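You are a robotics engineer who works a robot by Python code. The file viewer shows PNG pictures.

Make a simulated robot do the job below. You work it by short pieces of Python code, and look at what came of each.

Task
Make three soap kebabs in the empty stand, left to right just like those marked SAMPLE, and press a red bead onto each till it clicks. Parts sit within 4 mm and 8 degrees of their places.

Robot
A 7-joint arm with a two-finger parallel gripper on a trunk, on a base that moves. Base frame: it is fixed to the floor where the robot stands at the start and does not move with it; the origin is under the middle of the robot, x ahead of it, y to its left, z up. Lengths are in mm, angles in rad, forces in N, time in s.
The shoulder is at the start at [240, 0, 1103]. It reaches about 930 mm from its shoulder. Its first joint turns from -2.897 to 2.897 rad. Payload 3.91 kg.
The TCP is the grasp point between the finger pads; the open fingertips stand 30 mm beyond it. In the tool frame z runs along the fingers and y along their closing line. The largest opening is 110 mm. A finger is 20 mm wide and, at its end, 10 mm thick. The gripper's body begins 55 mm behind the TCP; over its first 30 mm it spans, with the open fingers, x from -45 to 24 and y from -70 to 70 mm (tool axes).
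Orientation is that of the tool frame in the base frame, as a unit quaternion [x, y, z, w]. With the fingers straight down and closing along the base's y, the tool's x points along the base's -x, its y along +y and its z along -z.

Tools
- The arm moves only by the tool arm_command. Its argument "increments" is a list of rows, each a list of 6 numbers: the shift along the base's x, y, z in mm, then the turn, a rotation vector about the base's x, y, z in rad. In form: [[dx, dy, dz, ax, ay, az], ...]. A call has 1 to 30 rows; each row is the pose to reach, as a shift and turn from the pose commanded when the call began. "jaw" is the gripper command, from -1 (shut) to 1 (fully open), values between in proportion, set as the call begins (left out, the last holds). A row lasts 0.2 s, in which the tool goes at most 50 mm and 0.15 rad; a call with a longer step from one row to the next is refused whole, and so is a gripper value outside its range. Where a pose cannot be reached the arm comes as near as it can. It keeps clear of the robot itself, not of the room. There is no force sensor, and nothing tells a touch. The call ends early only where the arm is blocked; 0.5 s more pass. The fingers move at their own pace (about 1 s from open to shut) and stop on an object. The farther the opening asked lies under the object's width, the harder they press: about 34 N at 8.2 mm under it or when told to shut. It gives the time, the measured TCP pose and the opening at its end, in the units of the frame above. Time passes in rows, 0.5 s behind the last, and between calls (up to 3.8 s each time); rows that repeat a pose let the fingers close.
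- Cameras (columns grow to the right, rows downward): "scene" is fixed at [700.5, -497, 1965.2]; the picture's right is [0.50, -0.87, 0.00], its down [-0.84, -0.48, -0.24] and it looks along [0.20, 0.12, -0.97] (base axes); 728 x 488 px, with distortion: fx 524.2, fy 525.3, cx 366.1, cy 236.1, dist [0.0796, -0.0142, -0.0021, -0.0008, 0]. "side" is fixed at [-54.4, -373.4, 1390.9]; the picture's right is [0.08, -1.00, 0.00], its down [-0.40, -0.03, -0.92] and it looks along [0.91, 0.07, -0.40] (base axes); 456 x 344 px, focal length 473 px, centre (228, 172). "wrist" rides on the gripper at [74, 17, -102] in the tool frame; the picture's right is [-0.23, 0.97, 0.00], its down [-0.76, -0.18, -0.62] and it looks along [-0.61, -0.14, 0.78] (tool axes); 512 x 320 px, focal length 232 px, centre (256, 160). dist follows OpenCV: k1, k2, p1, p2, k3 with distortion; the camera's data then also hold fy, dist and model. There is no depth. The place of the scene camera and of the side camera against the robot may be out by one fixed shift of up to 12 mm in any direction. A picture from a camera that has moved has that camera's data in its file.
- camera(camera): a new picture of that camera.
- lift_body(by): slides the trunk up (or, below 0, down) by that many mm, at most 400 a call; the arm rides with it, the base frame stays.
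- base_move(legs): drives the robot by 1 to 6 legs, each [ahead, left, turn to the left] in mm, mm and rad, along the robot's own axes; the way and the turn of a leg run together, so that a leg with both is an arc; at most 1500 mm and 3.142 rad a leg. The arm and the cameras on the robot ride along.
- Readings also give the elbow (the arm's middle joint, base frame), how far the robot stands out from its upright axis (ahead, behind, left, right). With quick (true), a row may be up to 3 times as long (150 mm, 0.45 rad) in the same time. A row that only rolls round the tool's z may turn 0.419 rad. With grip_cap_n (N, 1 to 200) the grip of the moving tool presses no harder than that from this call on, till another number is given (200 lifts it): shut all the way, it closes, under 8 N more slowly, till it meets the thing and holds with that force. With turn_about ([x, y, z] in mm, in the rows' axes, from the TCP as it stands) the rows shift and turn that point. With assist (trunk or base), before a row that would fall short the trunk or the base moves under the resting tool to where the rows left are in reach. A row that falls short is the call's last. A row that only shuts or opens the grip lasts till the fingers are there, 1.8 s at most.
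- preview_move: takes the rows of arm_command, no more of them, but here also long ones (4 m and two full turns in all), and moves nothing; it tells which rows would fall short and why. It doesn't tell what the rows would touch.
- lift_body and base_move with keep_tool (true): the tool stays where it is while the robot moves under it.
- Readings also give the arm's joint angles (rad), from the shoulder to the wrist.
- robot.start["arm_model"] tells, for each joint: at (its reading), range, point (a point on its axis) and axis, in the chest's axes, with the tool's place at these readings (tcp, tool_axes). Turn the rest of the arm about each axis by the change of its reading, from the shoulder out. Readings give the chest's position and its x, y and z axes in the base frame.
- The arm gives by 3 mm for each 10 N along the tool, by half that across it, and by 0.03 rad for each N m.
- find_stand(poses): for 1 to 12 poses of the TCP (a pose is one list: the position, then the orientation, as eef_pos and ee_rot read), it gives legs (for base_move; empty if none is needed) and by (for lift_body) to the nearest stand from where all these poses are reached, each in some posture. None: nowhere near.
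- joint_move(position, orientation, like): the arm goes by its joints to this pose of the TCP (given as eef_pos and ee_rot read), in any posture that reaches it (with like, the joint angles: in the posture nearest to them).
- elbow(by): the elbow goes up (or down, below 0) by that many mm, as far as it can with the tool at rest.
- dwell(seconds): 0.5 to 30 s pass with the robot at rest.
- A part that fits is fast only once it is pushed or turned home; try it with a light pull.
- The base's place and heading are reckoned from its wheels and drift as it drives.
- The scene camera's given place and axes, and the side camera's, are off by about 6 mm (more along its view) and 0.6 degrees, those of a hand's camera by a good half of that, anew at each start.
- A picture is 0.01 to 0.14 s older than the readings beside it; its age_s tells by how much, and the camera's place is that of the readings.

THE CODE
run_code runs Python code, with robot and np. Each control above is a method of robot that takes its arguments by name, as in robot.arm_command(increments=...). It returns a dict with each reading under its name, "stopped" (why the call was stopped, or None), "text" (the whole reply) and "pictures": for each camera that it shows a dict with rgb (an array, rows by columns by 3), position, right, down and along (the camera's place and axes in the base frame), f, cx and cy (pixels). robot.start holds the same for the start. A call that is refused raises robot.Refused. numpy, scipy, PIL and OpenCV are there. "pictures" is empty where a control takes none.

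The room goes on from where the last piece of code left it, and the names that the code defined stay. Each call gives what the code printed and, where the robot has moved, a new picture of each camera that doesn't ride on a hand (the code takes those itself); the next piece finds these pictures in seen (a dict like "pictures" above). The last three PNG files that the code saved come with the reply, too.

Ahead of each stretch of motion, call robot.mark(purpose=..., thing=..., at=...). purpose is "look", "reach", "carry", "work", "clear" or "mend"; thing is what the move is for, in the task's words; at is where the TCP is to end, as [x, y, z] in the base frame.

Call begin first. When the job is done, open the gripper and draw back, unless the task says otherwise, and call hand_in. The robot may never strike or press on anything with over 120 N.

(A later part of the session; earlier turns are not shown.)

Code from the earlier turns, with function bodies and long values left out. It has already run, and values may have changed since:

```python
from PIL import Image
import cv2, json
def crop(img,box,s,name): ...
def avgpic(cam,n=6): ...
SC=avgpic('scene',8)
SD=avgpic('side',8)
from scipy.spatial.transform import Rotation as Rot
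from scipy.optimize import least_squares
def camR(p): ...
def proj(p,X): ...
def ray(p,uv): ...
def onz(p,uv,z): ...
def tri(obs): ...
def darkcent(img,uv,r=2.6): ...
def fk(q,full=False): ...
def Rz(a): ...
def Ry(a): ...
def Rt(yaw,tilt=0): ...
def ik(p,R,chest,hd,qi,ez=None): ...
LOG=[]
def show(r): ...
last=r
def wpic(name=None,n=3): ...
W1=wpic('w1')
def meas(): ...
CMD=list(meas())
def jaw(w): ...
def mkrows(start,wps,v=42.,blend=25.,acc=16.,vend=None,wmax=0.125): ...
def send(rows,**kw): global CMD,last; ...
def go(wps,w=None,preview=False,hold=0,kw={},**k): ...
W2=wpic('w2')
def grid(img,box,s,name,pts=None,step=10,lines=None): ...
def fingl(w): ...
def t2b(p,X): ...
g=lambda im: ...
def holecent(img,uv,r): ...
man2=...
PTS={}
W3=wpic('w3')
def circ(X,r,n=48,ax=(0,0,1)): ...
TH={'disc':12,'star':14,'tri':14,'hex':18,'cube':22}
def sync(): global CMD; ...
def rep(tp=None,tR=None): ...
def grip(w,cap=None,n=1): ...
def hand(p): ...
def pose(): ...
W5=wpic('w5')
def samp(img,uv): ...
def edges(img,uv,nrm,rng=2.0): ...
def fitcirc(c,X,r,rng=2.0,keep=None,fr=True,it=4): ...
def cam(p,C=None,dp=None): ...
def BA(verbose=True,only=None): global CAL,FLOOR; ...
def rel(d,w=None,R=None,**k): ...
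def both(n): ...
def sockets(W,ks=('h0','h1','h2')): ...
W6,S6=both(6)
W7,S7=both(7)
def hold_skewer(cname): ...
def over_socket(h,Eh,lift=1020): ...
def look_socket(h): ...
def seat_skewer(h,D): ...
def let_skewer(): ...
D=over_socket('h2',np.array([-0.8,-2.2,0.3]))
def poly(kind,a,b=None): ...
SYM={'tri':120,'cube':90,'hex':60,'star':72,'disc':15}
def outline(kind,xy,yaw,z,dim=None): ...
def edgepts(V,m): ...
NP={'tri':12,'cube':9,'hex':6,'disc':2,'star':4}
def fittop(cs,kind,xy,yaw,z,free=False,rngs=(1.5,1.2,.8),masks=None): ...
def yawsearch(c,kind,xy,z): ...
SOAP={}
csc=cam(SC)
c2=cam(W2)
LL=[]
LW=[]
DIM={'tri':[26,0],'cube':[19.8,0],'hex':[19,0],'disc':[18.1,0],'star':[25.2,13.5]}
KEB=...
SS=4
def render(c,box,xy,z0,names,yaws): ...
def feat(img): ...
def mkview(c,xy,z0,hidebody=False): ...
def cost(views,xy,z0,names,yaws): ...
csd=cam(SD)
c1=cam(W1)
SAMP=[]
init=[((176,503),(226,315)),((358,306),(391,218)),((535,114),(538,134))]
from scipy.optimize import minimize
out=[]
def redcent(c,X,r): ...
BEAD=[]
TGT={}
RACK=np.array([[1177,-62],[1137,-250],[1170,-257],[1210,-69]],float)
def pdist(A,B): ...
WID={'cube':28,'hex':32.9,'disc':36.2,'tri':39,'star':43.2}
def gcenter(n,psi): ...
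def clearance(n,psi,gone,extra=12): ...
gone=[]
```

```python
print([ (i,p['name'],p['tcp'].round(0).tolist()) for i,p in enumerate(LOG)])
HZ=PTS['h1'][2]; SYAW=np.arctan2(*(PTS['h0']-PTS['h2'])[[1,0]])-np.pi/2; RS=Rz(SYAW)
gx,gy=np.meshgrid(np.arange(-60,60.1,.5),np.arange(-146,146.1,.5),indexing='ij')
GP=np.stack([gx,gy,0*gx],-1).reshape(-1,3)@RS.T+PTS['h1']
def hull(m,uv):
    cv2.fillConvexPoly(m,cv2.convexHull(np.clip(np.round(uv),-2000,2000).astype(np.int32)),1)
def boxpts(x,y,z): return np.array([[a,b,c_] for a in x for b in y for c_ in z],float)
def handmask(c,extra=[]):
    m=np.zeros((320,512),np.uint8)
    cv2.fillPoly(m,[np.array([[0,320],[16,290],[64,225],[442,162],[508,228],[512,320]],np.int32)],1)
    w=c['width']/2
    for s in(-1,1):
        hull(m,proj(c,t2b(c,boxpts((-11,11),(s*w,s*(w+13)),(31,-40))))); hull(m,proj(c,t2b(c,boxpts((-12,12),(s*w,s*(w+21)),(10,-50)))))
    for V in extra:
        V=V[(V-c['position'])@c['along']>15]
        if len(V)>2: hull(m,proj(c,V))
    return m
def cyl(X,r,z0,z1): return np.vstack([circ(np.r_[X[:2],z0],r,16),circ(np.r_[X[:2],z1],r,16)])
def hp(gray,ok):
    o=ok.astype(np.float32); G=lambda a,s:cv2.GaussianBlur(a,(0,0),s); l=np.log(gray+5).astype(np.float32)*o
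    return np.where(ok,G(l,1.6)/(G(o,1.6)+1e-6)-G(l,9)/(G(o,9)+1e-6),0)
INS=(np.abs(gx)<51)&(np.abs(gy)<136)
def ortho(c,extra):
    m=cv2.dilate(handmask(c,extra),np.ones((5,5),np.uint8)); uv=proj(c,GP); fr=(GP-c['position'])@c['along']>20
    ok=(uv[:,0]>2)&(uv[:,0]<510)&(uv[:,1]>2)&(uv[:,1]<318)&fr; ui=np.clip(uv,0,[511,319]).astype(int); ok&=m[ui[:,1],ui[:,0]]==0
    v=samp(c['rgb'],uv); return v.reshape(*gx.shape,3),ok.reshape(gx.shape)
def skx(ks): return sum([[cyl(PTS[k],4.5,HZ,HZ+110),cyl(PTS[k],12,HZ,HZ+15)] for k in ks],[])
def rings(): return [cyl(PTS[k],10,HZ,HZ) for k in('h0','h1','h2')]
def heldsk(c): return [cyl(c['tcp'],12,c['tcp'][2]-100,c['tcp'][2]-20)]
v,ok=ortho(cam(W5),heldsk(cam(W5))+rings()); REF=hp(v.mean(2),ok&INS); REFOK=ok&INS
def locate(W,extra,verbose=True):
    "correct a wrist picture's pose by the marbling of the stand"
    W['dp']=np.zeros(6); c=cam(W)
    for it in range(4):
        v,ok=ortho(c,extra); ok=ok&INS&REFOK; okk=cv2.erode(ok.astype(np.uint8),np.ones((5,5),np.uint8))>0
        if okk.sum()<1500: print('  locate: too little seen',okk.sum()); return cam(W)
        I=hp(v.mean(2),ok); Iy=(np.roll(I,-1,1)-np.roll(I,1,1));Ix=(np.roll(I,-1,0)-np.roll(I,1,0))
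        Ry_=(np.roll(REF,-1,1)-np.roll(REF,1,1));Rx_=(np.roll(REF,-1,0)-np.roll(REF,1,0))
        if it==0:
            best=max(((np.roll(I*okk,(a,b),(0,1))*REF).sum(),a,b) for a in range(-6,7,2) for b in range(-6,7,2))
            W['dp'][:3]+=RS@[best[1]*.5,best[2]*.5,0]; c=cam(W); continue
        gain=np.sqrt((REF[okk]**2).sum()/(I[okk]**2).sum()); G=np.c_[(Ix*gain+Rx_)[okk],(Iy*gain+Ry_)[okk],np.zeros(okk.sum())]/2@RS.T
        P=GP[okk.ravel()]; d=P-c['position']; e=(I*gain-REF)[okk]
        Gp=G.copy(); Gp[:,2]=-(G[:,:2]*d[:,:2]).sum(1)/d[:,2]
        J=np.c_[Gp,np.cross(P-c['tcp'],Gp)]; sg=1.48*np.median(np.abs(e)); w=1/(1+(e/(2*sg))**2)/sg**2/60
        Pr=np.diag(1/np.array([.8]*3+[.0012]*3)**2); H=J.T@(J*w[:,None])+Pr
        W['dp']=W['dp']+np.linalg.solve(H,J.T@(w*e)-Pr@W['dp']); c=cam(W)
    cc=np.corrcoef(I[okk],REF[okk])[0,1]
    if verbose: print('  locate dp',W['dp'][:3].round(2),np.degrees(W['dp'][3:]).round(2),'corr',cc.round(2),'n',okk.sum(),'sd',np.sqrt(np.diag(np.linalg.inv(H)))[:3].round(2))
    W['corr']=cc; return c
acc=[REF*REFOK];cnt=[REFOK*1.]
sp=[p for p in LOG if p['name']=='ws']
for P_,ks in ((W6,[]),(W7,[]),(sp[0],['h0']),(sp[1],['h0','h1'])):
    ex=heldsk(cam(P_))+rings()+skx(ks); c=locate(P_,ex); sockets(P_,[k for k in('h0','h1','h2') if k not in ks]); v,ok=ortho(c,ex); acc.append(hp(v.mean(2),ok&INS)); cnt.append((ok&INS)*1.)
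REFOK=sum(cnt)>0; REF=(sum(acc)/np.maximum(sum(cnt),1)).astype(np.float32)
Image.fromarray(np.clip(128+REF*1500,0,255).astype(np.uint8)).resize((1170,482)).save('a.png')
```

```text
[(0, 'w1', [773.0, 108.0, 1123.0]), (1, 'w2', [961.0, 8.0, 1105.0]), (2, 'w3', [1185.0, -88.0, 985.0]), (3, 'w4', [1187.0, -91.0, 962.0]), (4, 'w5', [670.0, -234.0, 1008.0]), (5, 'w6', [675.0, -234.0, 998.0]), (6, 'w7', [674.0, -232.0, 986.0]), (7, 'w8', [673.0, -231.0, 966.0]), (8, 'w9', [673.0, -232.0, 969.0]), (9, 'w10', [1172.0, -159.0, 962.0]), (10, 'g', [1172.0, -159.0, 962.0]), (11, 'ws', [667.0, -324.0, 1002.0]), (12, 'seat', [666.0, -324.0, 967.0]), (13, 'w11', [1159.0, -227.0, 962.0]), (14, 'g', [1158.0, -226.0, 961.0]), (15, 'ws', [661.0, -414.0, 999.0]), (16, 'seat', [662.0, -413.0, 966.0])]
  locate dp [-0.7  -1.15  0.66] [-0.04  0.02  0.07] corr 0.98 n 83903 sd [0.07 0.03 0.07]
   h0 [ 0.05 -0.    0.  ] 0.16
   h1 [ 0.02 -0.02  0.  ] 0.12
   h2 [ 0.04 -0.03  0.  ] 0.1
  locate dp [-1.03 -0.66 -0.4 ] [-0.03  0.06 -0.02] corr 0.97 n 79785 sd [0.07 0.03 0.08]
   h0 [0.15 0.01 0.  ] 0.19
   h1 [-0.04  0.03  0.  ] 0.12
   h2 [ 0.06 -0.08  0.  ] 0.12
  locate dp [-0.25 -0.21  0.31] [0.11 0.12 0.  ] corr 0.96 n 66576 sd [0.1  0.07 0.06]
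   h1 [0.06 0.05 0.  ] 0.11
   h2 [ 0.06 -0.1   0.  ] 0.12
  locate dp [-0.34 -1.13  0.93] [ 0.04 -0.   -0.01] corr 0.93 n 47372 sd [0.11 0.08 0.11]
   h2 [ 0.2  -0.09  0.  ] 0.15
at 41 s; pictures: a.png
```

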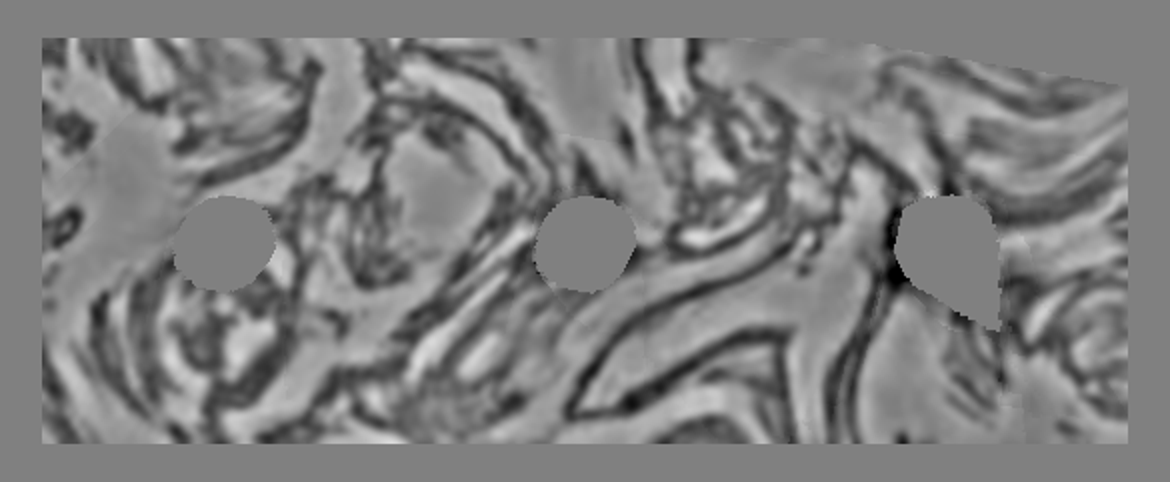

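```python
HS=['h0','h1','h2']; STACK=[[],[],[]]; GONE=[]; COLH=13.0; TIPZ=HZ+COLH+94.3
CMD[1]=Rz(np.radians(.35))@CMD[1]
def Eof(p):
    t=np.clip((p[0]-665)/500,0,1); return (1-t)*np.array([-.8,-2.8,.9])+t*np.array([-.6,-.7,-.4])
def surf(x,y,z,d=5.):
    G=np.stack(np.meshgrid(*[np.linspace(a,b,max(2,int(abs(b-a)/d)+1)) for a,b in(x,y,z)],indexing='ij'),-1).reshape(-1,3); return G
def handpts(w):
    F=[surf((-10,10),(s*w/2,s*(w/2+12)),(8,30),4) for s in(-1,1)]+[surf((-11,11),(s*w/2,s*(w/2+19)),(-55,8),4) for s in(-1,1)]
    return np.vstack(F),np.vstack([surf((-45,24),(-70,70),(-85,-55),4),surf((55,105),(-7,43),(-137,-87),5)])
def obstacles(skip=()):
    O=[]
    for i,h in enumerate(HS):
        O.append((h,PTS[h][:2],3,HZ,TIPZ)); z=HZ+COLH
        for n in STACK[i]:
            if n not in skip: O.append((n,PTS[h][:2],10 if n.startswith('bead') else DIM[n[1:]][0],z,z+TH.get(n[1:],22)))
            z+=TH.get(n[1:],22)
    O+=[(n,SOAP[n]['xy'],DIM[n[1:]][0],FLOOR,FLOOR+TH[n[1:]]) for n in SOAP if n not in GONE and n not in skip]
    O+=[('bead%d'%i,b[:2],10,FLOOR,FLOOR+21) for i,b in enumerate(BEAD) if 'bead%d'%i not in GONE and 'bead%d'%i not in skip]
    O+=[('sample',s[0],27,900,1015) for s in SAMP]
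    return O
def check(rows,w,skip=(),held=None):
    F,B=handpts(w); res={}; rows=np.vstack([np.zeros(6),rows]); rows=np.stack([np.interp(np.arange(0,len(rows)-.99,.25),np.arange(len(rows)),rows[:,k]) for k in range(6)],1)
    for r_ in rows:
        p=CMD[0]+r_[:3]; p=p+Eof(p); R=Rot.from_rotvec(r_[3:]).as_matrix()@CMD[1]
        for nm,P in (('fing',F),('body',B))+((('held',held),) if held is not None else ()):
            X=P@R.T+p
            for n,xy,r,z0,z1 in obstacles(skip):
                if np.hypot(*(xy-p[:2]))>190: continue
                d=np.hypot(np.clip(np.hypot(*(X[:,:2]-xy).T)-r,0,None),np.clip(X[:,2]-z1,0,None)).min(); res[(nm,n)]=min(res.get((nm,n),99),d)
            L=(X-PTS['h1'])@RS; d=np.linalg.norm(np.clip(np.c_[np.abs(L[:,0])-55,np.abs(L[:,1])-140,L[:,2]],0,None),axis=1).min(); res[(nm,'stand')]=min(res.get((nm,'stand'),99),d)
    print('  close:',{k:round(float(v),1) for k,v in sorted(res.items(),key=lambda a:a[1]) if v<12}); return res
def run(wps,w=None,skip=(),held=None,dry=False,minc=2.5,kw={},**k):
    wps=[(np.array(p,float)-Eof(p),R) for p,R in wps]; rows=mkrows(CMD,wps,**k)
    res=check(rows,w if w is not None else last['width'],skip,held); t=robot.preview_move(increments=rows.round(5).tolist())['text']
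    if dry or 'every row is in reach' not in t or min(res.values())<minc: print(len(rows),t); raise RuntimeError('not run')
    a=dict(kw)
    if w is not None: a['jaw']=jaw(w)
    r=send(rows,**a)
    if r['stopped']: raise RuntimeError(r['stopped'])
def grasp_pose(n,psi,tilt=0,clr=3.):
    R=Rt(psi,tilt); t=np.radians(tilt); tip=np.r_[gcenter(n,psi),FLOOR+clr+10*np.sin(t)]-np.r_[R[:2,2]/max(np.cos(t),.1)*(-4),0]*0
    tip[:2]+=R[:2,2]*4
    return tip-30*R[:,2],R
def closed(V): return np.vstack([V,V[:1]])
def see_soap(n,W,show=True):
    "outline of a soap on the tray or just gripped"
    c=cam(W); kind=n[1:]; z=FLOOR+TH[kind]; hm=handmask2(c)
    mk=lambda uv:hm[np.clip(uv[:,1].astype(int),0,319),np.clip(uv[:,0].astype(int),0,511)]==0
    u=holecent(c['rgb'],proj(c,np.r_[SOAP[n]['xy'],z])[0],10); hole=onz(c,[u],z)[0]
    hole,rr,e0=fitcirc(c,hole,3.6,rng=1.5)
    x,e=fittop([c],kind,hole[:2],SOAP[n]['yaw'],z,rngs=(2.5,1.5,1),masks=[mk])
    print('  hole',hole.round(2),'r',rr.round(2),'outline',x[:3].round(2),round(e,2),'hole in tool',(c['Rt'].T@(hole-c['tcp'])).round(2),'hand',c['tcp'].round(1))
    im=grid(c['rgb'],(180,50,330,170),6,None,lines=[proj(c,circ(hole,rr)),proj(c,closed(outline(kind,x[:2],x[2],z)))],step=0)
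    return c,hole,x[2],im
def handmask2(c):
    m=np.zeros((320,512),np.uint8); cv2.fillPoly(m,[np.array([[0,320],[16,290],[64,225],[442,162],[508,228],[512,320]],np.int32)],1); w=c['width']/2
    for s in(-1,1): hull(m,proj(c,t2b(c,boxpts((-11,11),(s*w,s*(w+13)),(31,-40)))))
    return m
n='vcube'; p,R=grasp_pose(n,34,clr=4)
robot.mark(purpose='reach',thing='purple cube soap',at=p.round(1).tolist())
run([((700,-411,1008),Rt(0,9)),(p+[0,0,55],R),(p,R)],w=42,skip=(n,),blend=[25,30],acc=13,vend=.7)
W,S=both('p'); c,hole,yw,im=see_soap(n,W); cs=cam(S); u=proj(cs,p)[0].astype(int)
e=grid(g(S['rgb']),(u[0]-30,u[1]-20,u[0]+30,u[1]+40),12,None,lines=[proj(cs,t2b(c,l)) for l in fingl(44)]+[proj(cs,closed(outline('cube',SOAP[n]['xy'],SOAP[n]['yaw'],z))) for z in(FLOOR,FLOOR+22)])
Image.fromarray(np.hstack([im,e])).save('a.png')
```

```text
close: {('fing', 'gtri'): 7.5}
t 44.0 pos [ 819.3 -375.9  897.8] err [-2.3 -2.   0.4] [-0.08 -0.14 -0.17] w 42.3 q [-0.15  1.69  1.67  1.78  1.48  1.45  0.81] elb [ 844.  -19. 1145.] cz 1102.6 
  hole [ 820.47 -375.79  885.88] r 3.85 outline [ 820.22 -375.68   80.01] 0.1 hole in tool [-0.85 -0.25 11.12] hand [ 819.6 -376.   897. ]
at 44 s; pictures: scene, side, a.png
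```

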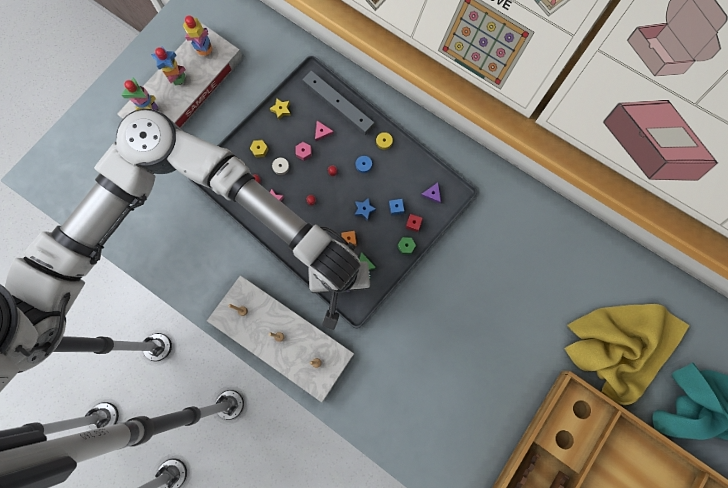

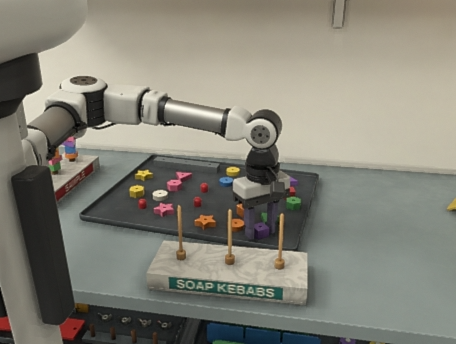

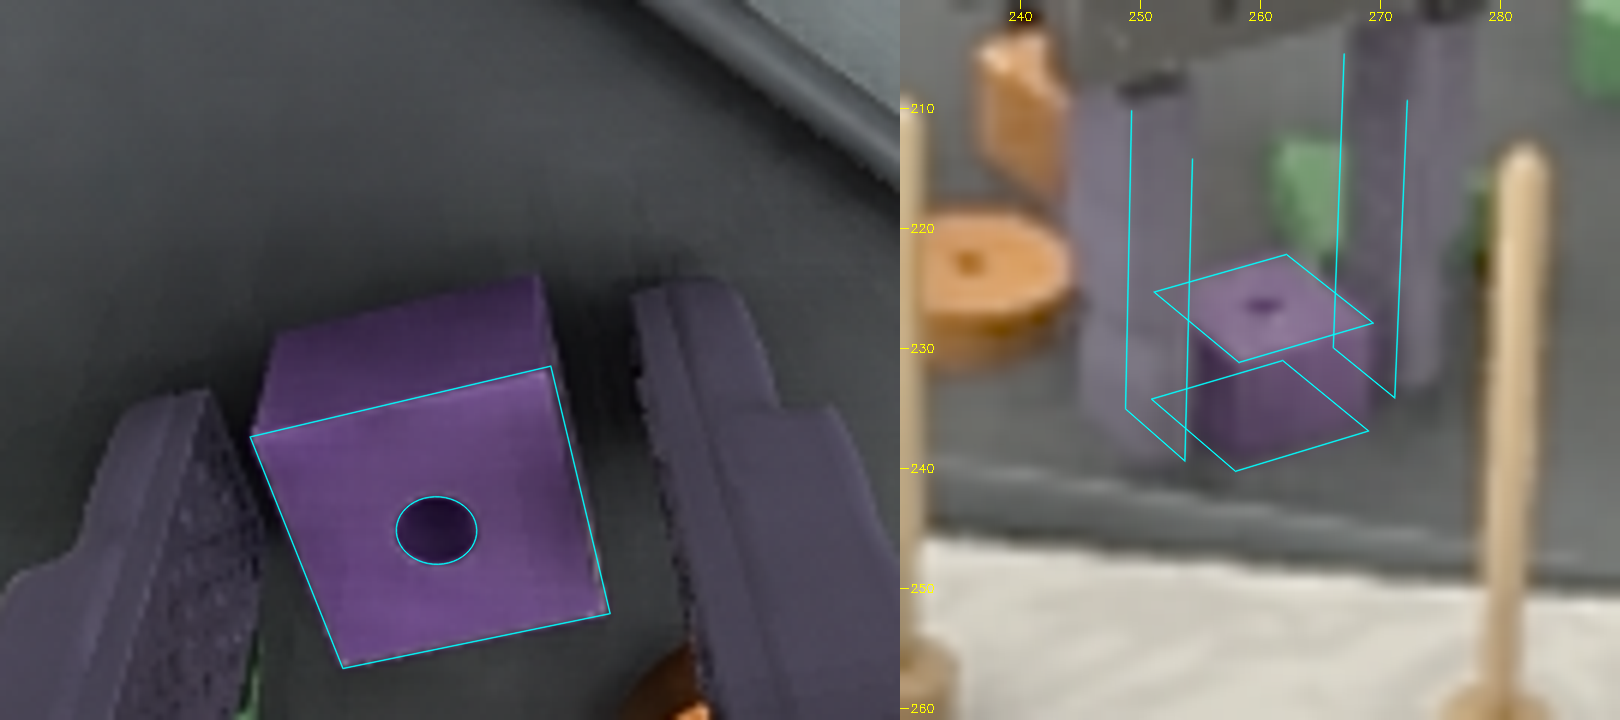

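```python
def rodfit(cs,h,zs,X0=None):
    "x,y at the collar and lean of a rod from its ridge in several pictures"
    P0=PTS[h]; T=[]
    for c in cs:
        for z in zs:
            X=P0+[0,0,z]; d=X-c['position']; e=np.cross(d,[0,0,1]);e/=np.linalg.norm(e); s=np.arange(-8,8.01,.1)
            v=np.mean([samp(c['rgb'],proj(c,X+[0,0,dz]+s[:,None]*e)) for dz in(-2,-1,0,1,2)],0); o=v[:,0]-v[:,2]; bl=o[:12].mean();br=o[-12:].mean()
            pk=o.max(); 
            if abs(bl-br)>.25*(pk-min(bl,br)) or pk-max(bl,br)<20: continue
            w=np.clip((o-max(bl,br))/(pk-max(bl,br))-.15,0,.5); T.append((e[0],e[1],z,(w*s).sum()/w.sum()))
    T=np.array(T); f=lambda x:np.r_[(T[:,0]*(x[0]+x[2]*(T[:,2]-13)/94)+T[:,1]*(x[1]+x[3]*(T[:,2]-13)/94)-T[:,3])/.3,x[:2]/.4,x[2:]/1.5]
    s=least_squares(f,np.zeros(4),loss='soft_l1'); return s.x[:2].round(2),(s.x[:2]+s.x[2:]).round(2),len(T)
def scene():
    S=avgpic('scene',4); S['name']='scene'; return S
SCn=scene()
for h in HS: print(h,rodfit([cam(S),cam(SCn)],h,np.arange(30,101,6)))
def take(n,cap=15):
    grip(0,cap=cap); W=wpic('held'); c,hole,yw,im=see_soap(n,W); h=TH[n[1:]]; T=lambda X:(np.array(X)-c['tcp'])@c['Rt']
    global HELD
    HELD=dict(n=n,top=T(hole),bot=T(hole-[0,0,h]),R=c['Rt'],yaw=yw,pts=T(np.vstack([outline(n[1:],hole[:2],yw,z) for z in(FLOOR,FLOOR+h)])),uv=proj(c,hole)[0],im=im); GONE.append(n); return im
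TIPOFF={h:np.zeros(2) for h in HS}
def tipof(i): return np.r_[PTS[HS[i]][:2]+TIPOFF[HS[i]],TIPZ]
def carry(i,rot,gap=4.,lift=42):
    n=HELD['n']; kind=n[1:]
    if kind!='disc' and not n.startswith('bead'):
        per=SYM[kind]; rot=rot+((TGT[n]-HELD['yaw']-rot+per/2)%per-per/2)
    R=Rz(np.radians(rot))@CMD[1]; p=tipof(i)+[0,0,gap]-R@HELD['bot']; p0=CMD[0]+Eof(CMD[0]); print('  turn',round(rot,1))
    robot.mark(purpose='carry',thing=NAME(n)+' onto the '+['left','middle','right'][i]+' skewer',at=(p-[0,0,gap+(84 if not STACK[i] else 94-sum(TH.get(k[1:],0) for k in STACK[i]))]).round(1).tolist())
    d=p0-p; d[2]=0; d/=np.linalg.norm(d)
    run([(p0+[0,0,lift],CMD[1]),(p+55*d+[0,0,16],R),(p+[0,0,16],R),(p,R)],held=HELD['pts'],minc=1.5,blend=[20,27,9],acc=13,vend=.55)
    return look_tip(i)
def NAME(n):
    if n.startswith('bead'): return 'red bead'
    return {'v':'purple','y':'yellow','b':'blue','p':'pink','g':'green','o':'orange'}[n[0]]+' '+{'cube':'cube','star':'star','disc':'disc','hex':'hexagon','tri':'triangle'}[n[1:]]+' soap'
def standex(c,held=True):
    ex=skx(HS)+[cyl(PTS[h],DIM[k[1:]][0]+2,HZ+COLH+sum(TH[q[1:]] for q in STACK[i][:j])-1,HZ+COLH+1+sum(TH[q[1:]] for q in STACK[i][:j+1])) for i,h in enumerate(HS) for j,k in enumerate(STACK[i]) if not k.startswith('bead')]
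    ex+=[cyl(PTS[h],12,HZ+90,HZ+120) for i,h in enumerate(HS) if len(STACK[i])>5]
    if held: ex.append(t2b(c,HELD['pts']*[1.08,1.08,1]))
    return ex
def look_tip(i):
    global WL,SL
    W,S=both('tip'); WL,SL=W,S; c=locate(W,standex(cam(W))); n=HELD['n']; top=t2b(c,HELD['top']); bot=t2b(c,HELD['bot'])
    X,rr,e=fitcirc(c,top,3.85,rng=2.); slip=X-top; D=tipof(i)-(bot+slip)
    print('  hand',c['tcp'].round(1),'E',(c['tcp']-CMD[0]).round(1),'slip',slip.round(2),'tip-hole',D.round(2))
    yw=HELD['yaw']+np.degrees(Rot.from_matrix(c['Rt']@HELD['R'].T).as_rotvec()[2]); cs=cam(S); u=proj(cs,top)[0].astype(int)
    if n[1:]!='disc': print('  yaw off',round((yw-TGT[n]+SYM[n[1:]]/2)%SYM[n[1:]]-SYM[n[1:]]/2,1))
    a=grid(W['rgb'],(0,0,512,240),2.5,None,step=0,pts=proj(c,[tipof(k) for k in range(3) if k!=i]),lines=[proj(c,circ(X,rr)),proj(c,[PTS[HS[i]]+[0,0,13],tipof(i)])])
    b=grid(S['rgb'],(u[0]-17,u[1]-15,u[0]+18,u[1]+35),12,None,step=0,pts=proj(cs,[top,tipof(i)]),lines=[proj(cs,closed(outline(n[1:],q[:2],yw,q[2]))) for q in(top,bot)])
    Image.fromarray(np.hstack([a,b])).save('a.png'); return D
Image.fromarray(take('vcube')).save('b.png')
D=carry(0,-36.5)
```

```text
h0 (array([0.35, 0.15]), array([0.23, 0.46]), 23)
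h1 (array([-0.28, -0.14]), array([-0.78, -0.19]), 17)
h2 (array([-0.2 , -0.23]), array([-0.17,  0.15]), 22)
t 45.6 pos [ 819.3 -375.9  897.6] err [-2.3 -2.   0.2] [-0.11 -0.03 -0.17] w 27.5 q [-0.15  1.69  1.67  1.78  1.48  1.45  0.81] elb [ 843.  -16. 1142.] cz 1102.6 
  hole [ 820.84 -374.98  885.88] r 3.84 outline [371.2  291.    79.02] 0.0 hole in tool [-1.59  0.18 10.96] hand [ 819.6 -376.   896.8]
  turn -36.5
  close: {('fing', 'gtri'): 11.4}
t 48.4 pos [ 672.6 -230.8 1041.2] err [-0.  -0.3  0.9] [ 0.11 -0.12 -0.11] w 27.6 q [-0.47  1.83  1.19  2.37  1.12  1.63  1.1 ] elb [ 819.   96. 1208.] cz 1102.6 
  locate dp [-1.04 -1.39  0.31] [-0.07  0.03 -0.04] corr 0.95 n 75033 sd [0.12 0.07 0.13]
  hand [ 671.3 -232.6 1041.5] E [-1.3 -2.1  1.2] slip [-0.09 -0.13  0.  ] tip-hole [ 0.54 -0.48 -4.36]
  yaw off 0.0
at 48 s; pictures: scene, side, b.png, a.png
```

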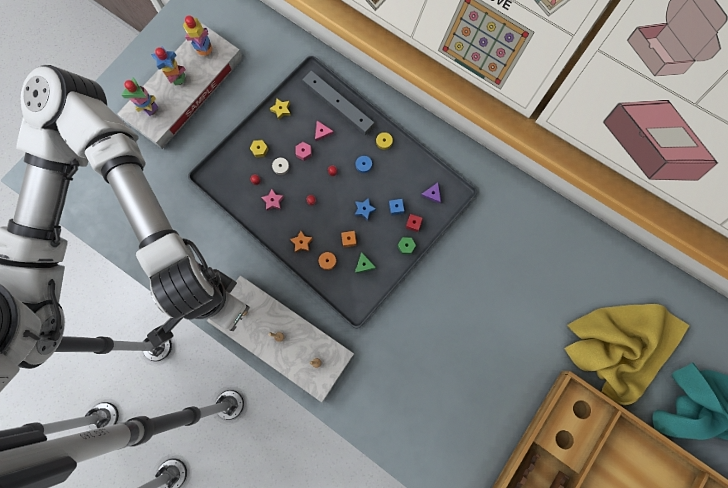

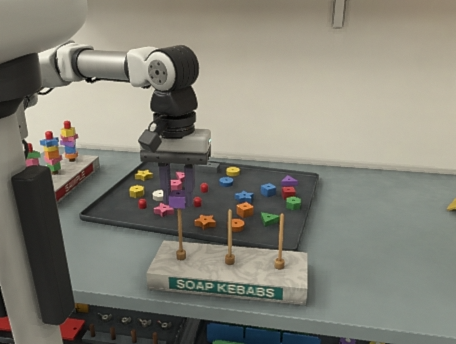

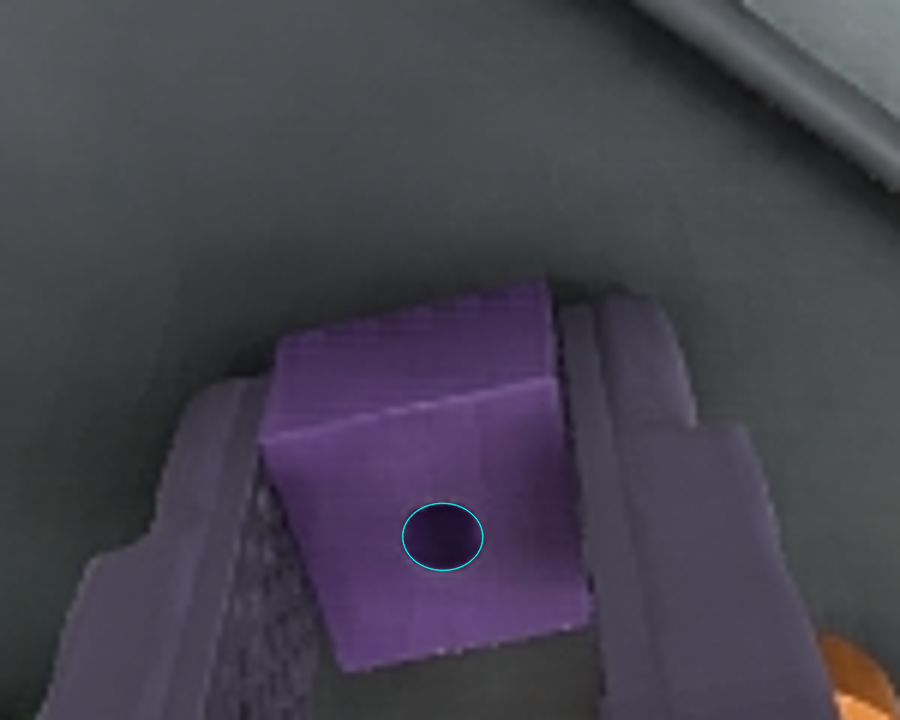

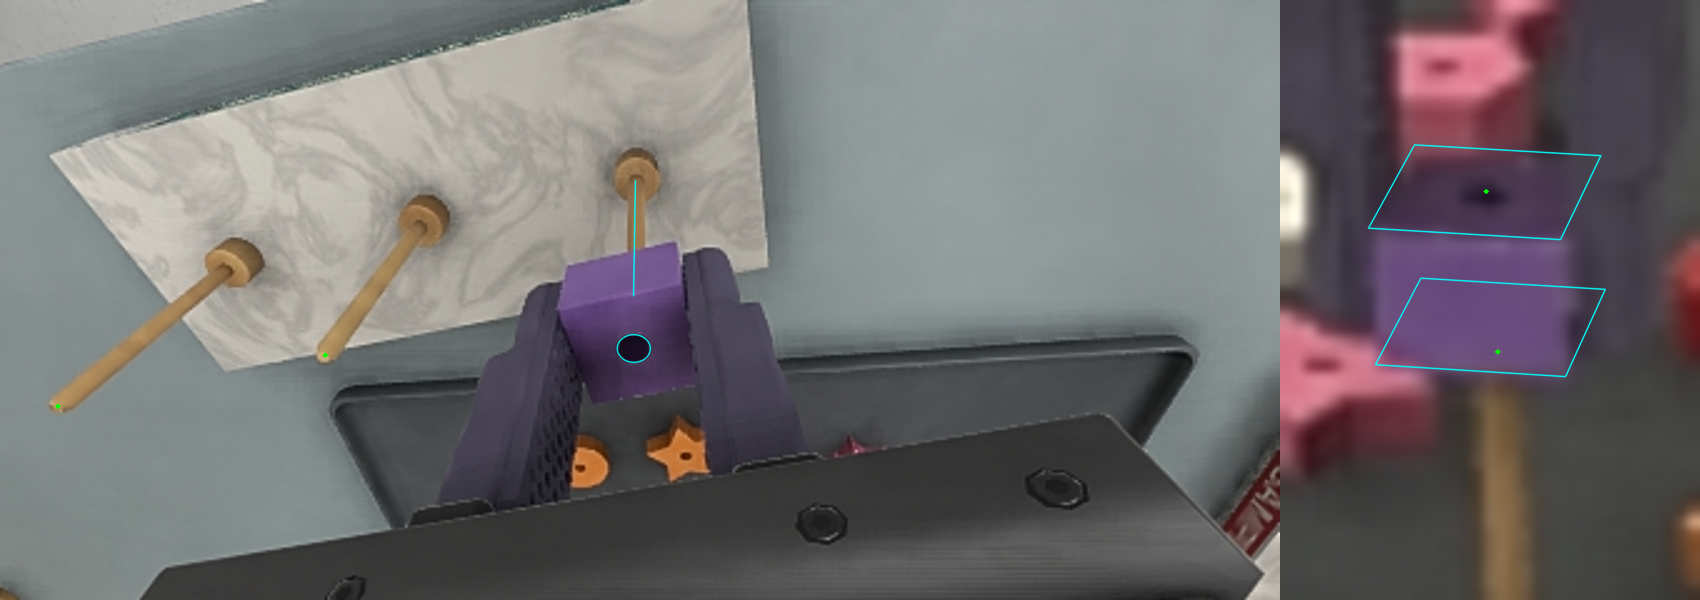

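```python
TIPOFF={'h0':np.array([.25,.35]),'h1':np.array([-.3,-.15]),'h2':np.array([-.15,0.])}
send([[.55,-.1,z,0,0,0] for z in (-2,-5,-10,-16.5)])
D=look_tip(0)
```

```text
t 49.6 pos [ 673.2 -232.2 1024.2] err [ 0.  -1.6  0.4] [ 0.11 -0.12 -0.11] w 27.6 q [-0.47  1.81  1.24  2.39  1.16  1.61  1.1 ] elb [ 820.   96. 1201.] cz 1102.6 
  locate dp [-0.42  0.08  0.69] [-0.07  0.01  0.01] corr 0.94 n 72666 sd [0.11 0.06 0.13]
  hand [ 672.4 -232.3 1024.6] E [-0.7 -1.7  0.8] slip [-0.06 -0.13  0.  ] tip-hole [-0.34 -0.43 12.55]
  yaw off 0.1
at 50 s; pictures: scene, side, a.png
```

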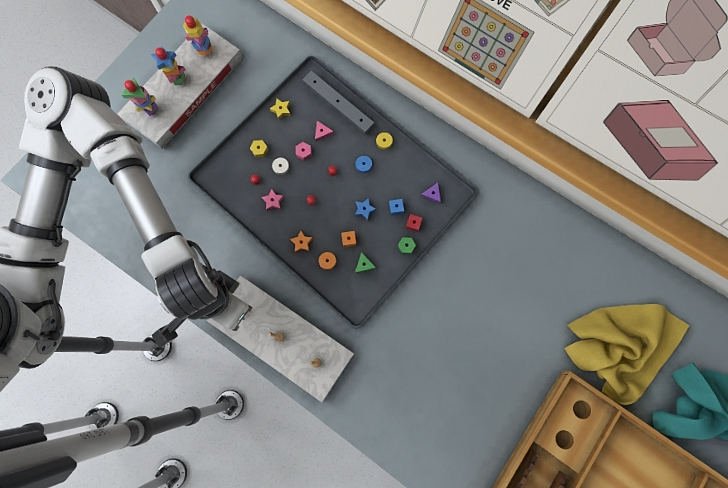

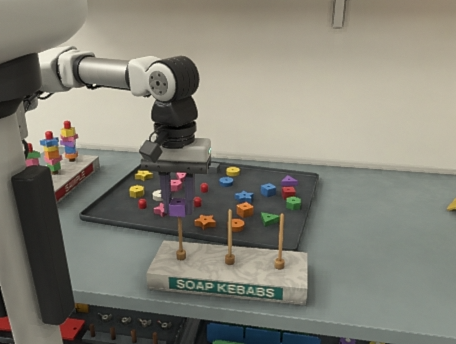

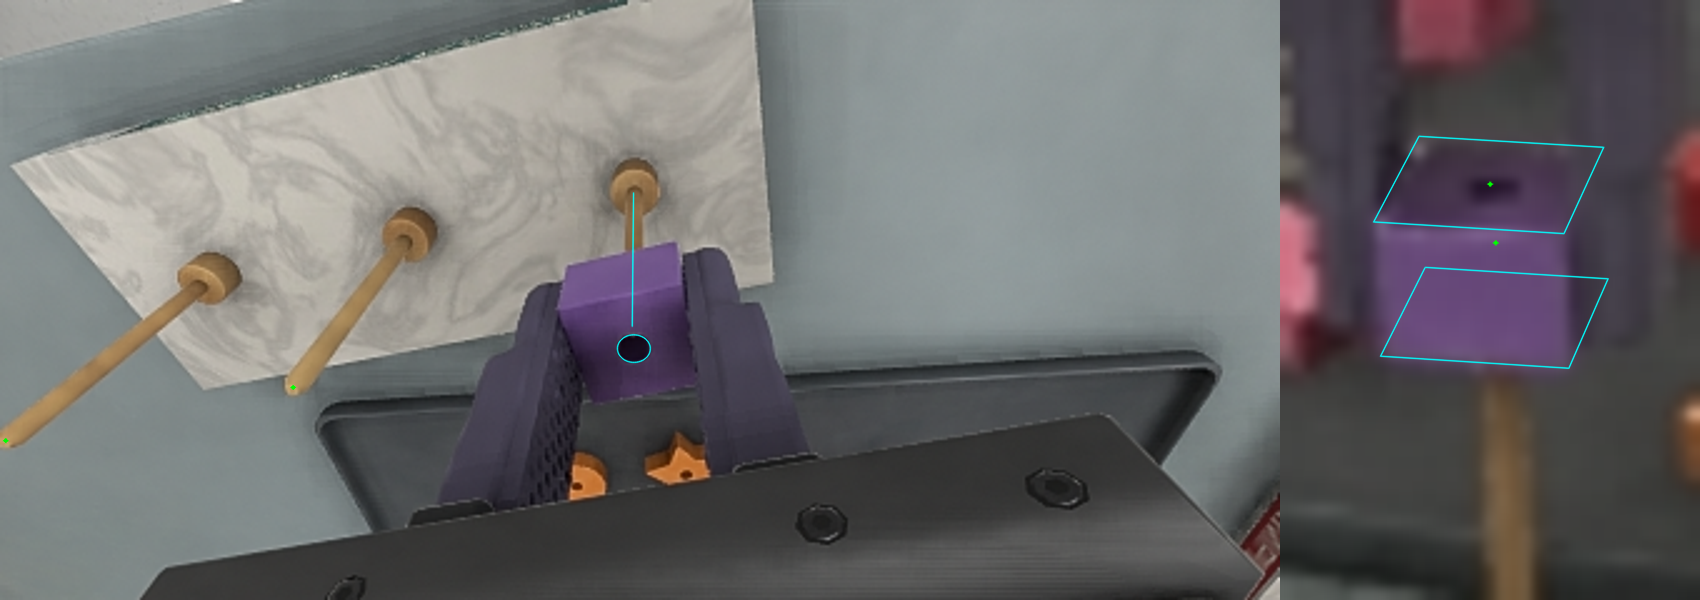

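```python
def fittop(cs,kind,xy,yaw,z,free=False,rngs=(1.5,1.2,.8),masks=None):
    x=np.r_[xy,yaw,DIM[kind]].astype(float); x0=x.copy()
    for rng in rngs:
        T=[]
        for i,c in enumerate(cs):
            P,d=edgepts(outline(kind,x[:2],x[2],z,x[3:]),NP[kind]); uv=proj(c,P); tg=proj(c,P+.01*d)-uv; n=np.c_[tg[:,1],-tg[:,0]];n/=np.linalg.norm(n,axis=1)[:,None]
            o,m=edges(c['rgb'],uv,n,rng); w=np.clip(m/15,0,1)
            if masks is not None: w=w*masks[i](uv)
            T.append((uv+o[:,None]*n,n,w))
        def f(y):
            P,_=edgepts(outline(kind,y[:2],y[2],z,y[3:]),NP[kind])
            return np.concatenate([((proj(c,P)-t)*n).sum(1)*w for c,(t,n,w) in zip(cs,T)]+[(y[3:]-x0[3:])*(0.02 if free else 5),[(y[2]-x0[2])*.02],(y[:2]-x0[:2])*.5])
        s=least_squares(f,x,loss='soft_l1',f_scale=.2); x=s.x
    return x,np.median(np.abs(s.fun[s.fun!=0]))
def slide_depth(i):
    "how far the hand may still sink"
    c=cam(WL); bot=t2b(c,HELD['bot']); rest=HZ+COLH+sum(TH[k[1:]] for k in STACK[i]); up=-c['Rt'][2,2]
    zt=((tipof(i)-c['tcp'])@c['Rt'])[2]
    return min(bot[2]-rest-.8,(zt+55-4)/up)
def let_go(i):
    w=last['width']; robot.mark(purpose='clear',thing=NAME(HELD['n']),at=np.round(last['eef_pos'],1).tolist())
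    send(np.zeros((1,6)),jaw=jaw(w+13)); STACK[i].append(HELD['n'])
def see_placed(i,name='a.png'):
    W,S=both('placed'); c=locate(W,standex(cam(W),False)); n=STACK[i][-1]; kind=n[1:]; z=HZ+COLH+sum(TH[k[1:]] for k in STACK[i]); hm=handmask2(c)
    mk=lambda uv:hm[np.clip(uv[:,1].astype(int),0,319),np.clip(uv[:,0].astype(int),0,511)]==0
    x,e=fittop([c],kind,PTS[HS[i]][:2],TGT[n],z,rngs=(3,2,1),masks=[mk]); print('  placed',n,(x[:2]-PTS[HS[i]][:2]).round(2),'yaw off',round(x[2]-TGT[n],1),round(e,2),'hand',c['tcp'].round(1))
    cs=cam(S); u=proj(cs,PTS[HS[i]])[0].astype(int)
    a=grid(W['rgb'],(176,40,336,215),4,None,step=0,lines=[proj(c,closed(outline(kind,x[:2],x[2],z)))])
    b=grid(S['rgb'],(u[0]-30,u[1]-62,u[0]+30,u[1]+8),10,None,step=0,lines=[proj(cs,closed(outline(kind,PTS[HS[i]][:2],TGT[n],z)))])
    Image.fromarray(np.hstack([a,b])).save(name)
dz=slide_depth(0); print(dz)
rel((-.3,-.5,-dz),v=28,acc=12,vend=.5)
D=look_tip(0)
if np.abs(D[:2]).max()<2: let_go(0); see_placed(0,'b.png')
```

```text
71.41548031097582
t 51.0 pos [ 671.9 -234.1  953.4] err [-1. -3.  1.] [ 0.11 -0.12 -0.11] w 27.6 q [-0.45  1.74  1.44  2.45  1.36  1.52  1.07] elb [ 830.   96. 1167.] cz 1102.6 
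  locate dp [-1.09 -0.51  0.67] [-0.11  0.    0.02] corr 0.9 n 56852 sd [0.08 0.05 0.14]
  hand [ 670.9 -234.1  953.9] E [-1.9 -3.1  1.5] slip [-0.49  0.19  0.  ] tip-hole [ 1.54  1.07 83.29]
  yaw off 0.1
t 51.8 pos [ 671.9 -234.1  953.6] err [-1.  -3.   1.2] [ 0.11 -0.12 -0.11] w 40.4 q [-0.45  1.74  1.44  2.45  1.36  1.52  1.07] elb [ 830.   96. 1167.] cz 1102.6 
  locate dp [-0.66 -0.29  0.08] [-0.13 -0.02  0.03] corr 0.9 n 53379 sd [0.09 0.06 0.15]
  placed vcube [ 0.37 -1.04] yaw off -0.5 0.16 hand [ 671.3 -233.9  953.5]
at 52 s; pictures: scene, side, a.png, b.png
```

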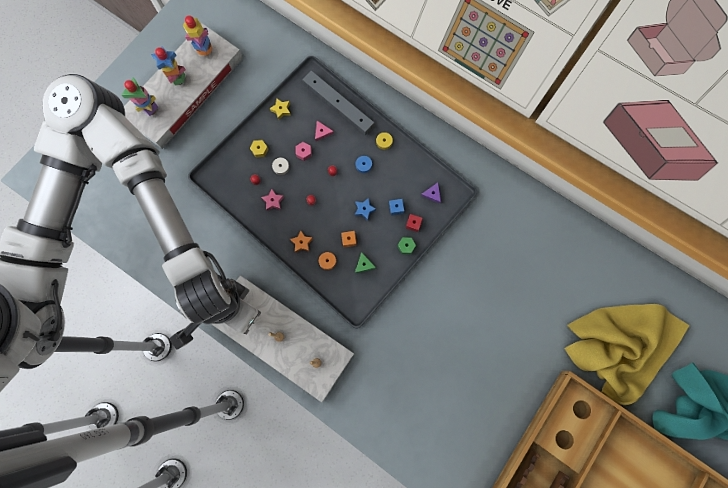

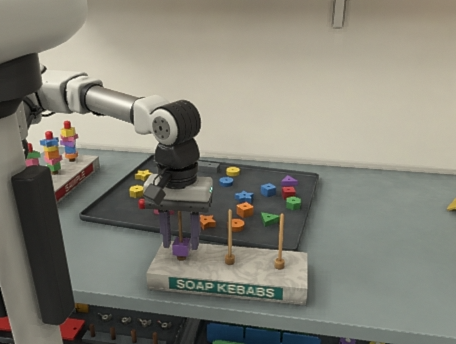

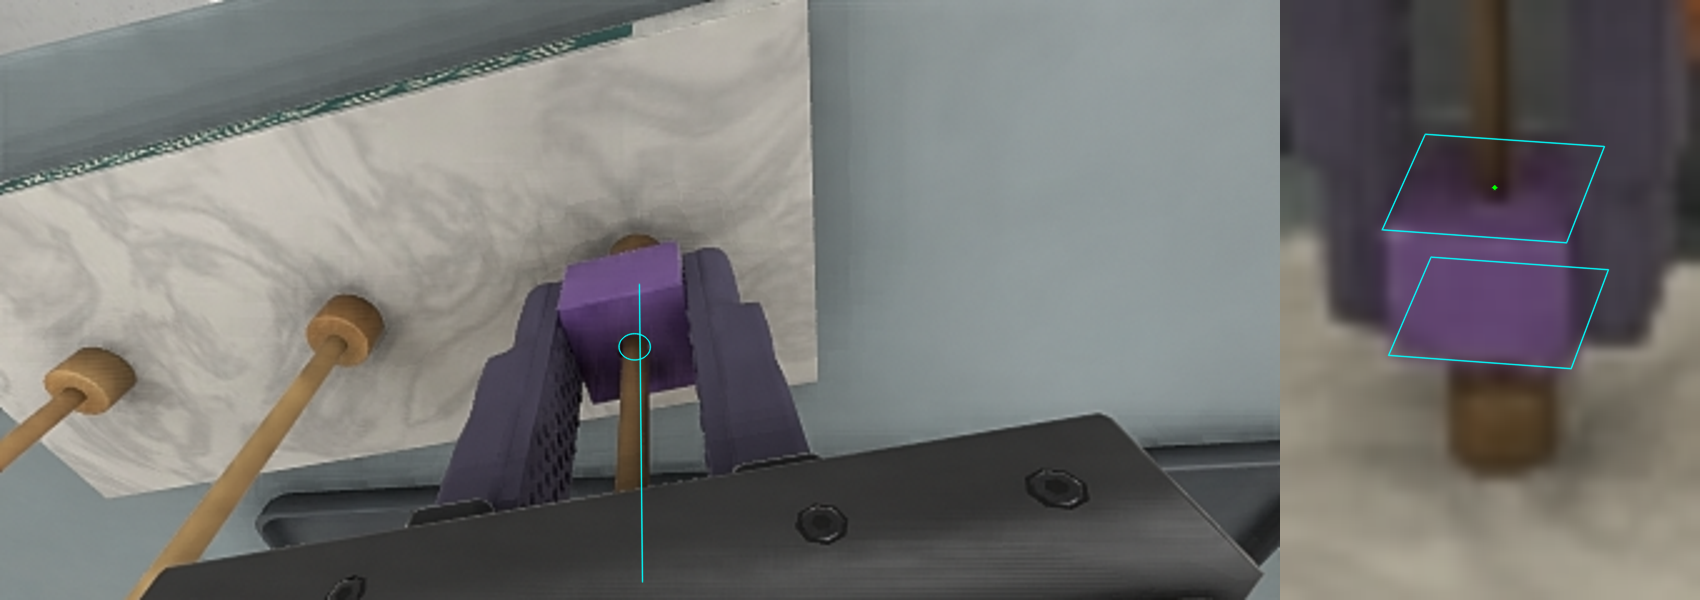

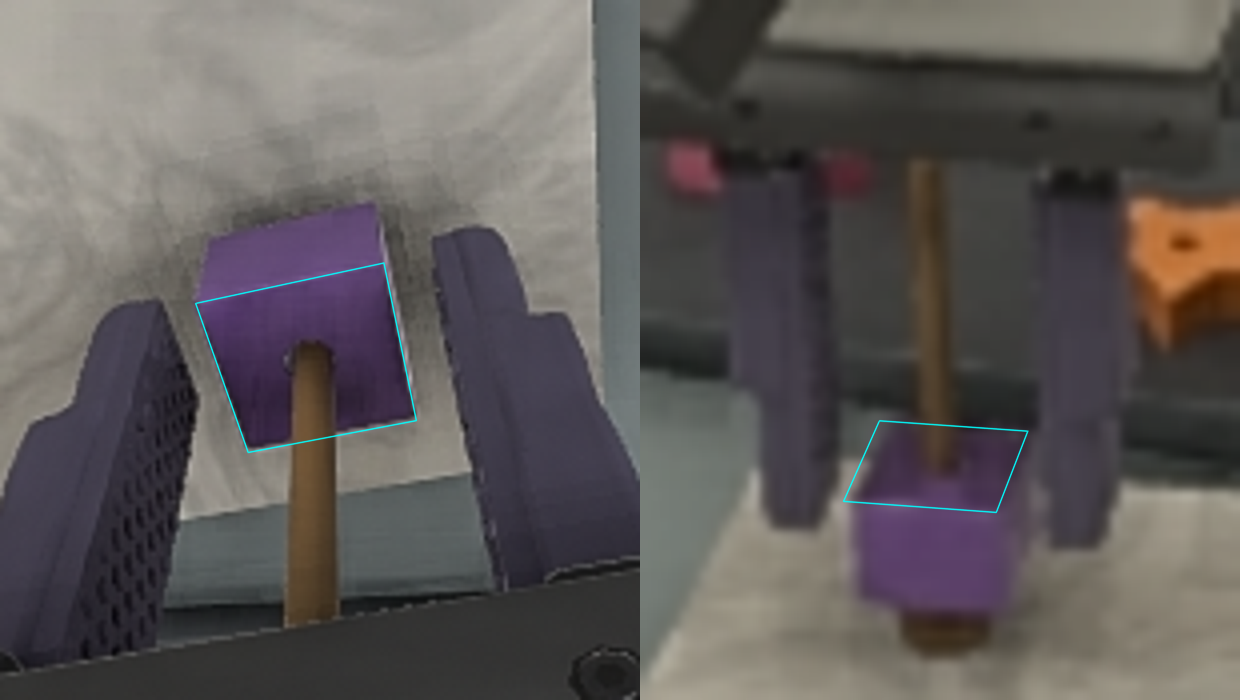

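```python
COLH=12.6
def fetch(n,psi,tilt=0,extra=13,clr=2.5,shift=(0,0)):
    p,R=grasp_pose(n,psi,tilt,clr); p=p+np.r_[shift,0]; p0=CMD[0]+Eof(CMD[0]); R0=CMD[1]
    robot.mark(purpose='reach',thing=NAME(n),at=p.round(1).tolist())
    top=np.r_[p0[:2],max(1046,p0[2]+12)]; d=p-p0; d[2]=0; d/=np.linalg.norm(d)
    run([(top,R0),(top+60*d,R0),(p+[0,0,52],R),(p,R)],w=WID[n[1:]]+extra,skip=(n,),blend=[22,30,26],acc=14,vend=.65)
    W,S=both('p'); c,hole,yw,im=see_soap(n,W); Image.fromarray(im).save('b.png')
    off=c['Rt'].T@(np.r_[hole[:2]+gcenter(n,psi)-SOAP[n]['xy'],hole[2]]-c['tcp']); print('  grasp point in tool',off.round(1)); return off,S
def tipcheck(i,S):
    r_=rodfit([cam(S),cam(scene())],HS[i],np.arange(COLH+sum(TH[k[1:]] for k in STACK[i])+14,101,4)); print('  rod',r_); return r_
off,S=fetch('ystar',35); tipcheck(0,S)
```

```text
close: {('body', 'h0'): 4.0, ('fing', 'vcube'): 7.5}
t 56.0 pos [1094.4  -51.7  896.6] err [-1.8 -2.5 -0. ] [ 0.14 -0.07 -0.34] w 56.8 q [-0.68  1.56  1.56  1.32  1.58  1.58  1.78] elb [ 807.  170. 1104.] cz 1102.6 
  hole [1096.85  -54.07  877.88] r 3.87 outline [1096.88  -54.16   52.8 ] 0.06 hole in tool [-0.49 -3.55 18.09] hand [1094.4  -51.5  896. ]
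  grasp point in tool [-0.5 -0.1 18.1]
  rod (array([-0.28, -0.36]), array([-0.43, -0.31]), 28)
at 56 s; pictures: scene, side, b.png
```

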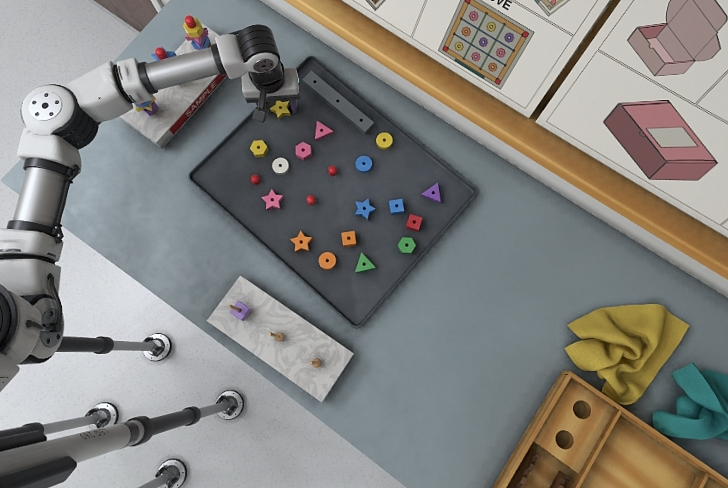

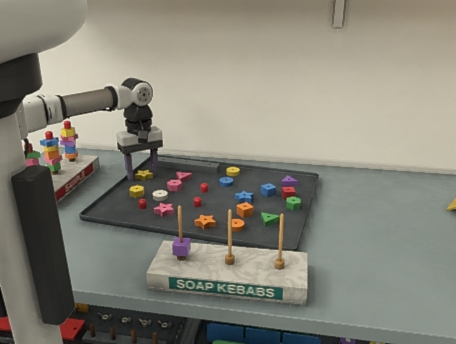

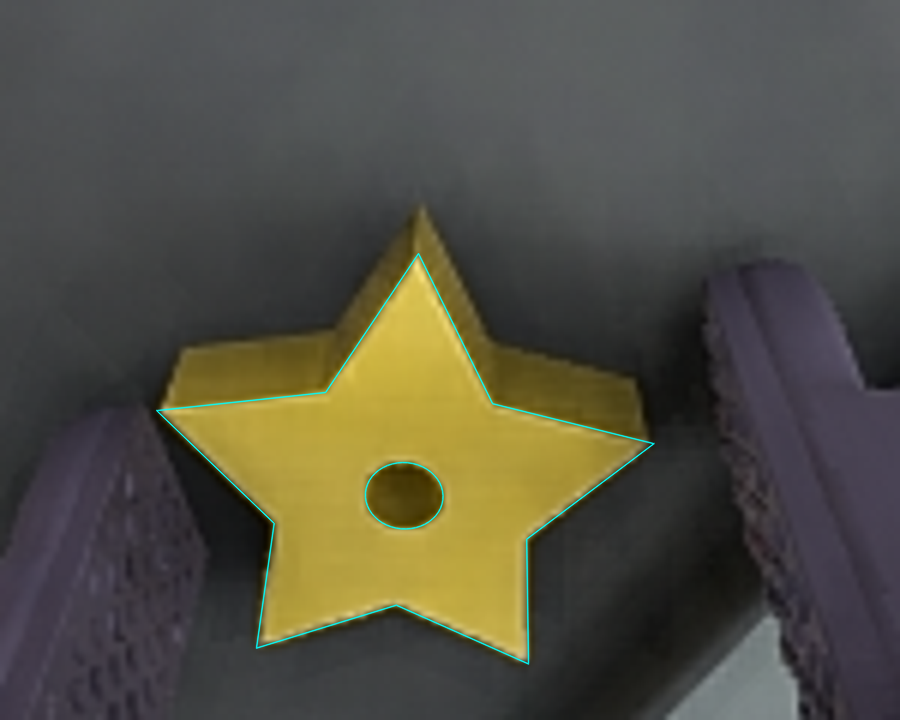

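```python
TIPOFF['h0']=np.array([-.4,-.3])
Image.fromarray(take('ystar')).save('b.png')
D=carry(0,-32.5)
```

```text
t 57.4 pos [1094.6  -52.1  896.6] err [-1.6 -2.9 -0. ] [ 0.14 -0.07 -0.34] w 42.3 q [-0.68  1.56  1.56  1.32  1.58  1.58  1.78] elb [ 810.  168. 1100.] cz 1102.6 
  hole [1096.88  -54.36  877.88] r 3.9 outline [1096.82  -54.45   51.92] 0.07 hole in tool [-0.39 -3.38 18.1 ] hand [1094.6  -51.9  896. ]
  turn -31.4
  close: {('held', 'h0'): 10.8}
t 61.3 pos [ 672.9 -228.2 1041.2] err [-0.4 -1.   1.8] [-0.    0.   -0.03] w 42.3 q [-0.5   1.87  1.2   2.38  1.1   1.6   1.02] elb [ 816.  104. 1216.] cz 1102.9 
  locate dp [-0.42 -0.63  0.38] [-0.08  0.02  0.07] corr 0.94 n 69711 sd [0.13 0.08 0.15]
  hand [ 672.7 -228.9 1040.9] E [-0.5 -1.6  1.5] slip [-0.01 -0.07  0.  ] tip-hole [-0.24 -0.99 -4.59]
  yaw off 0.3
at 61 s; pictures: scene, side, b.png, a.png
```

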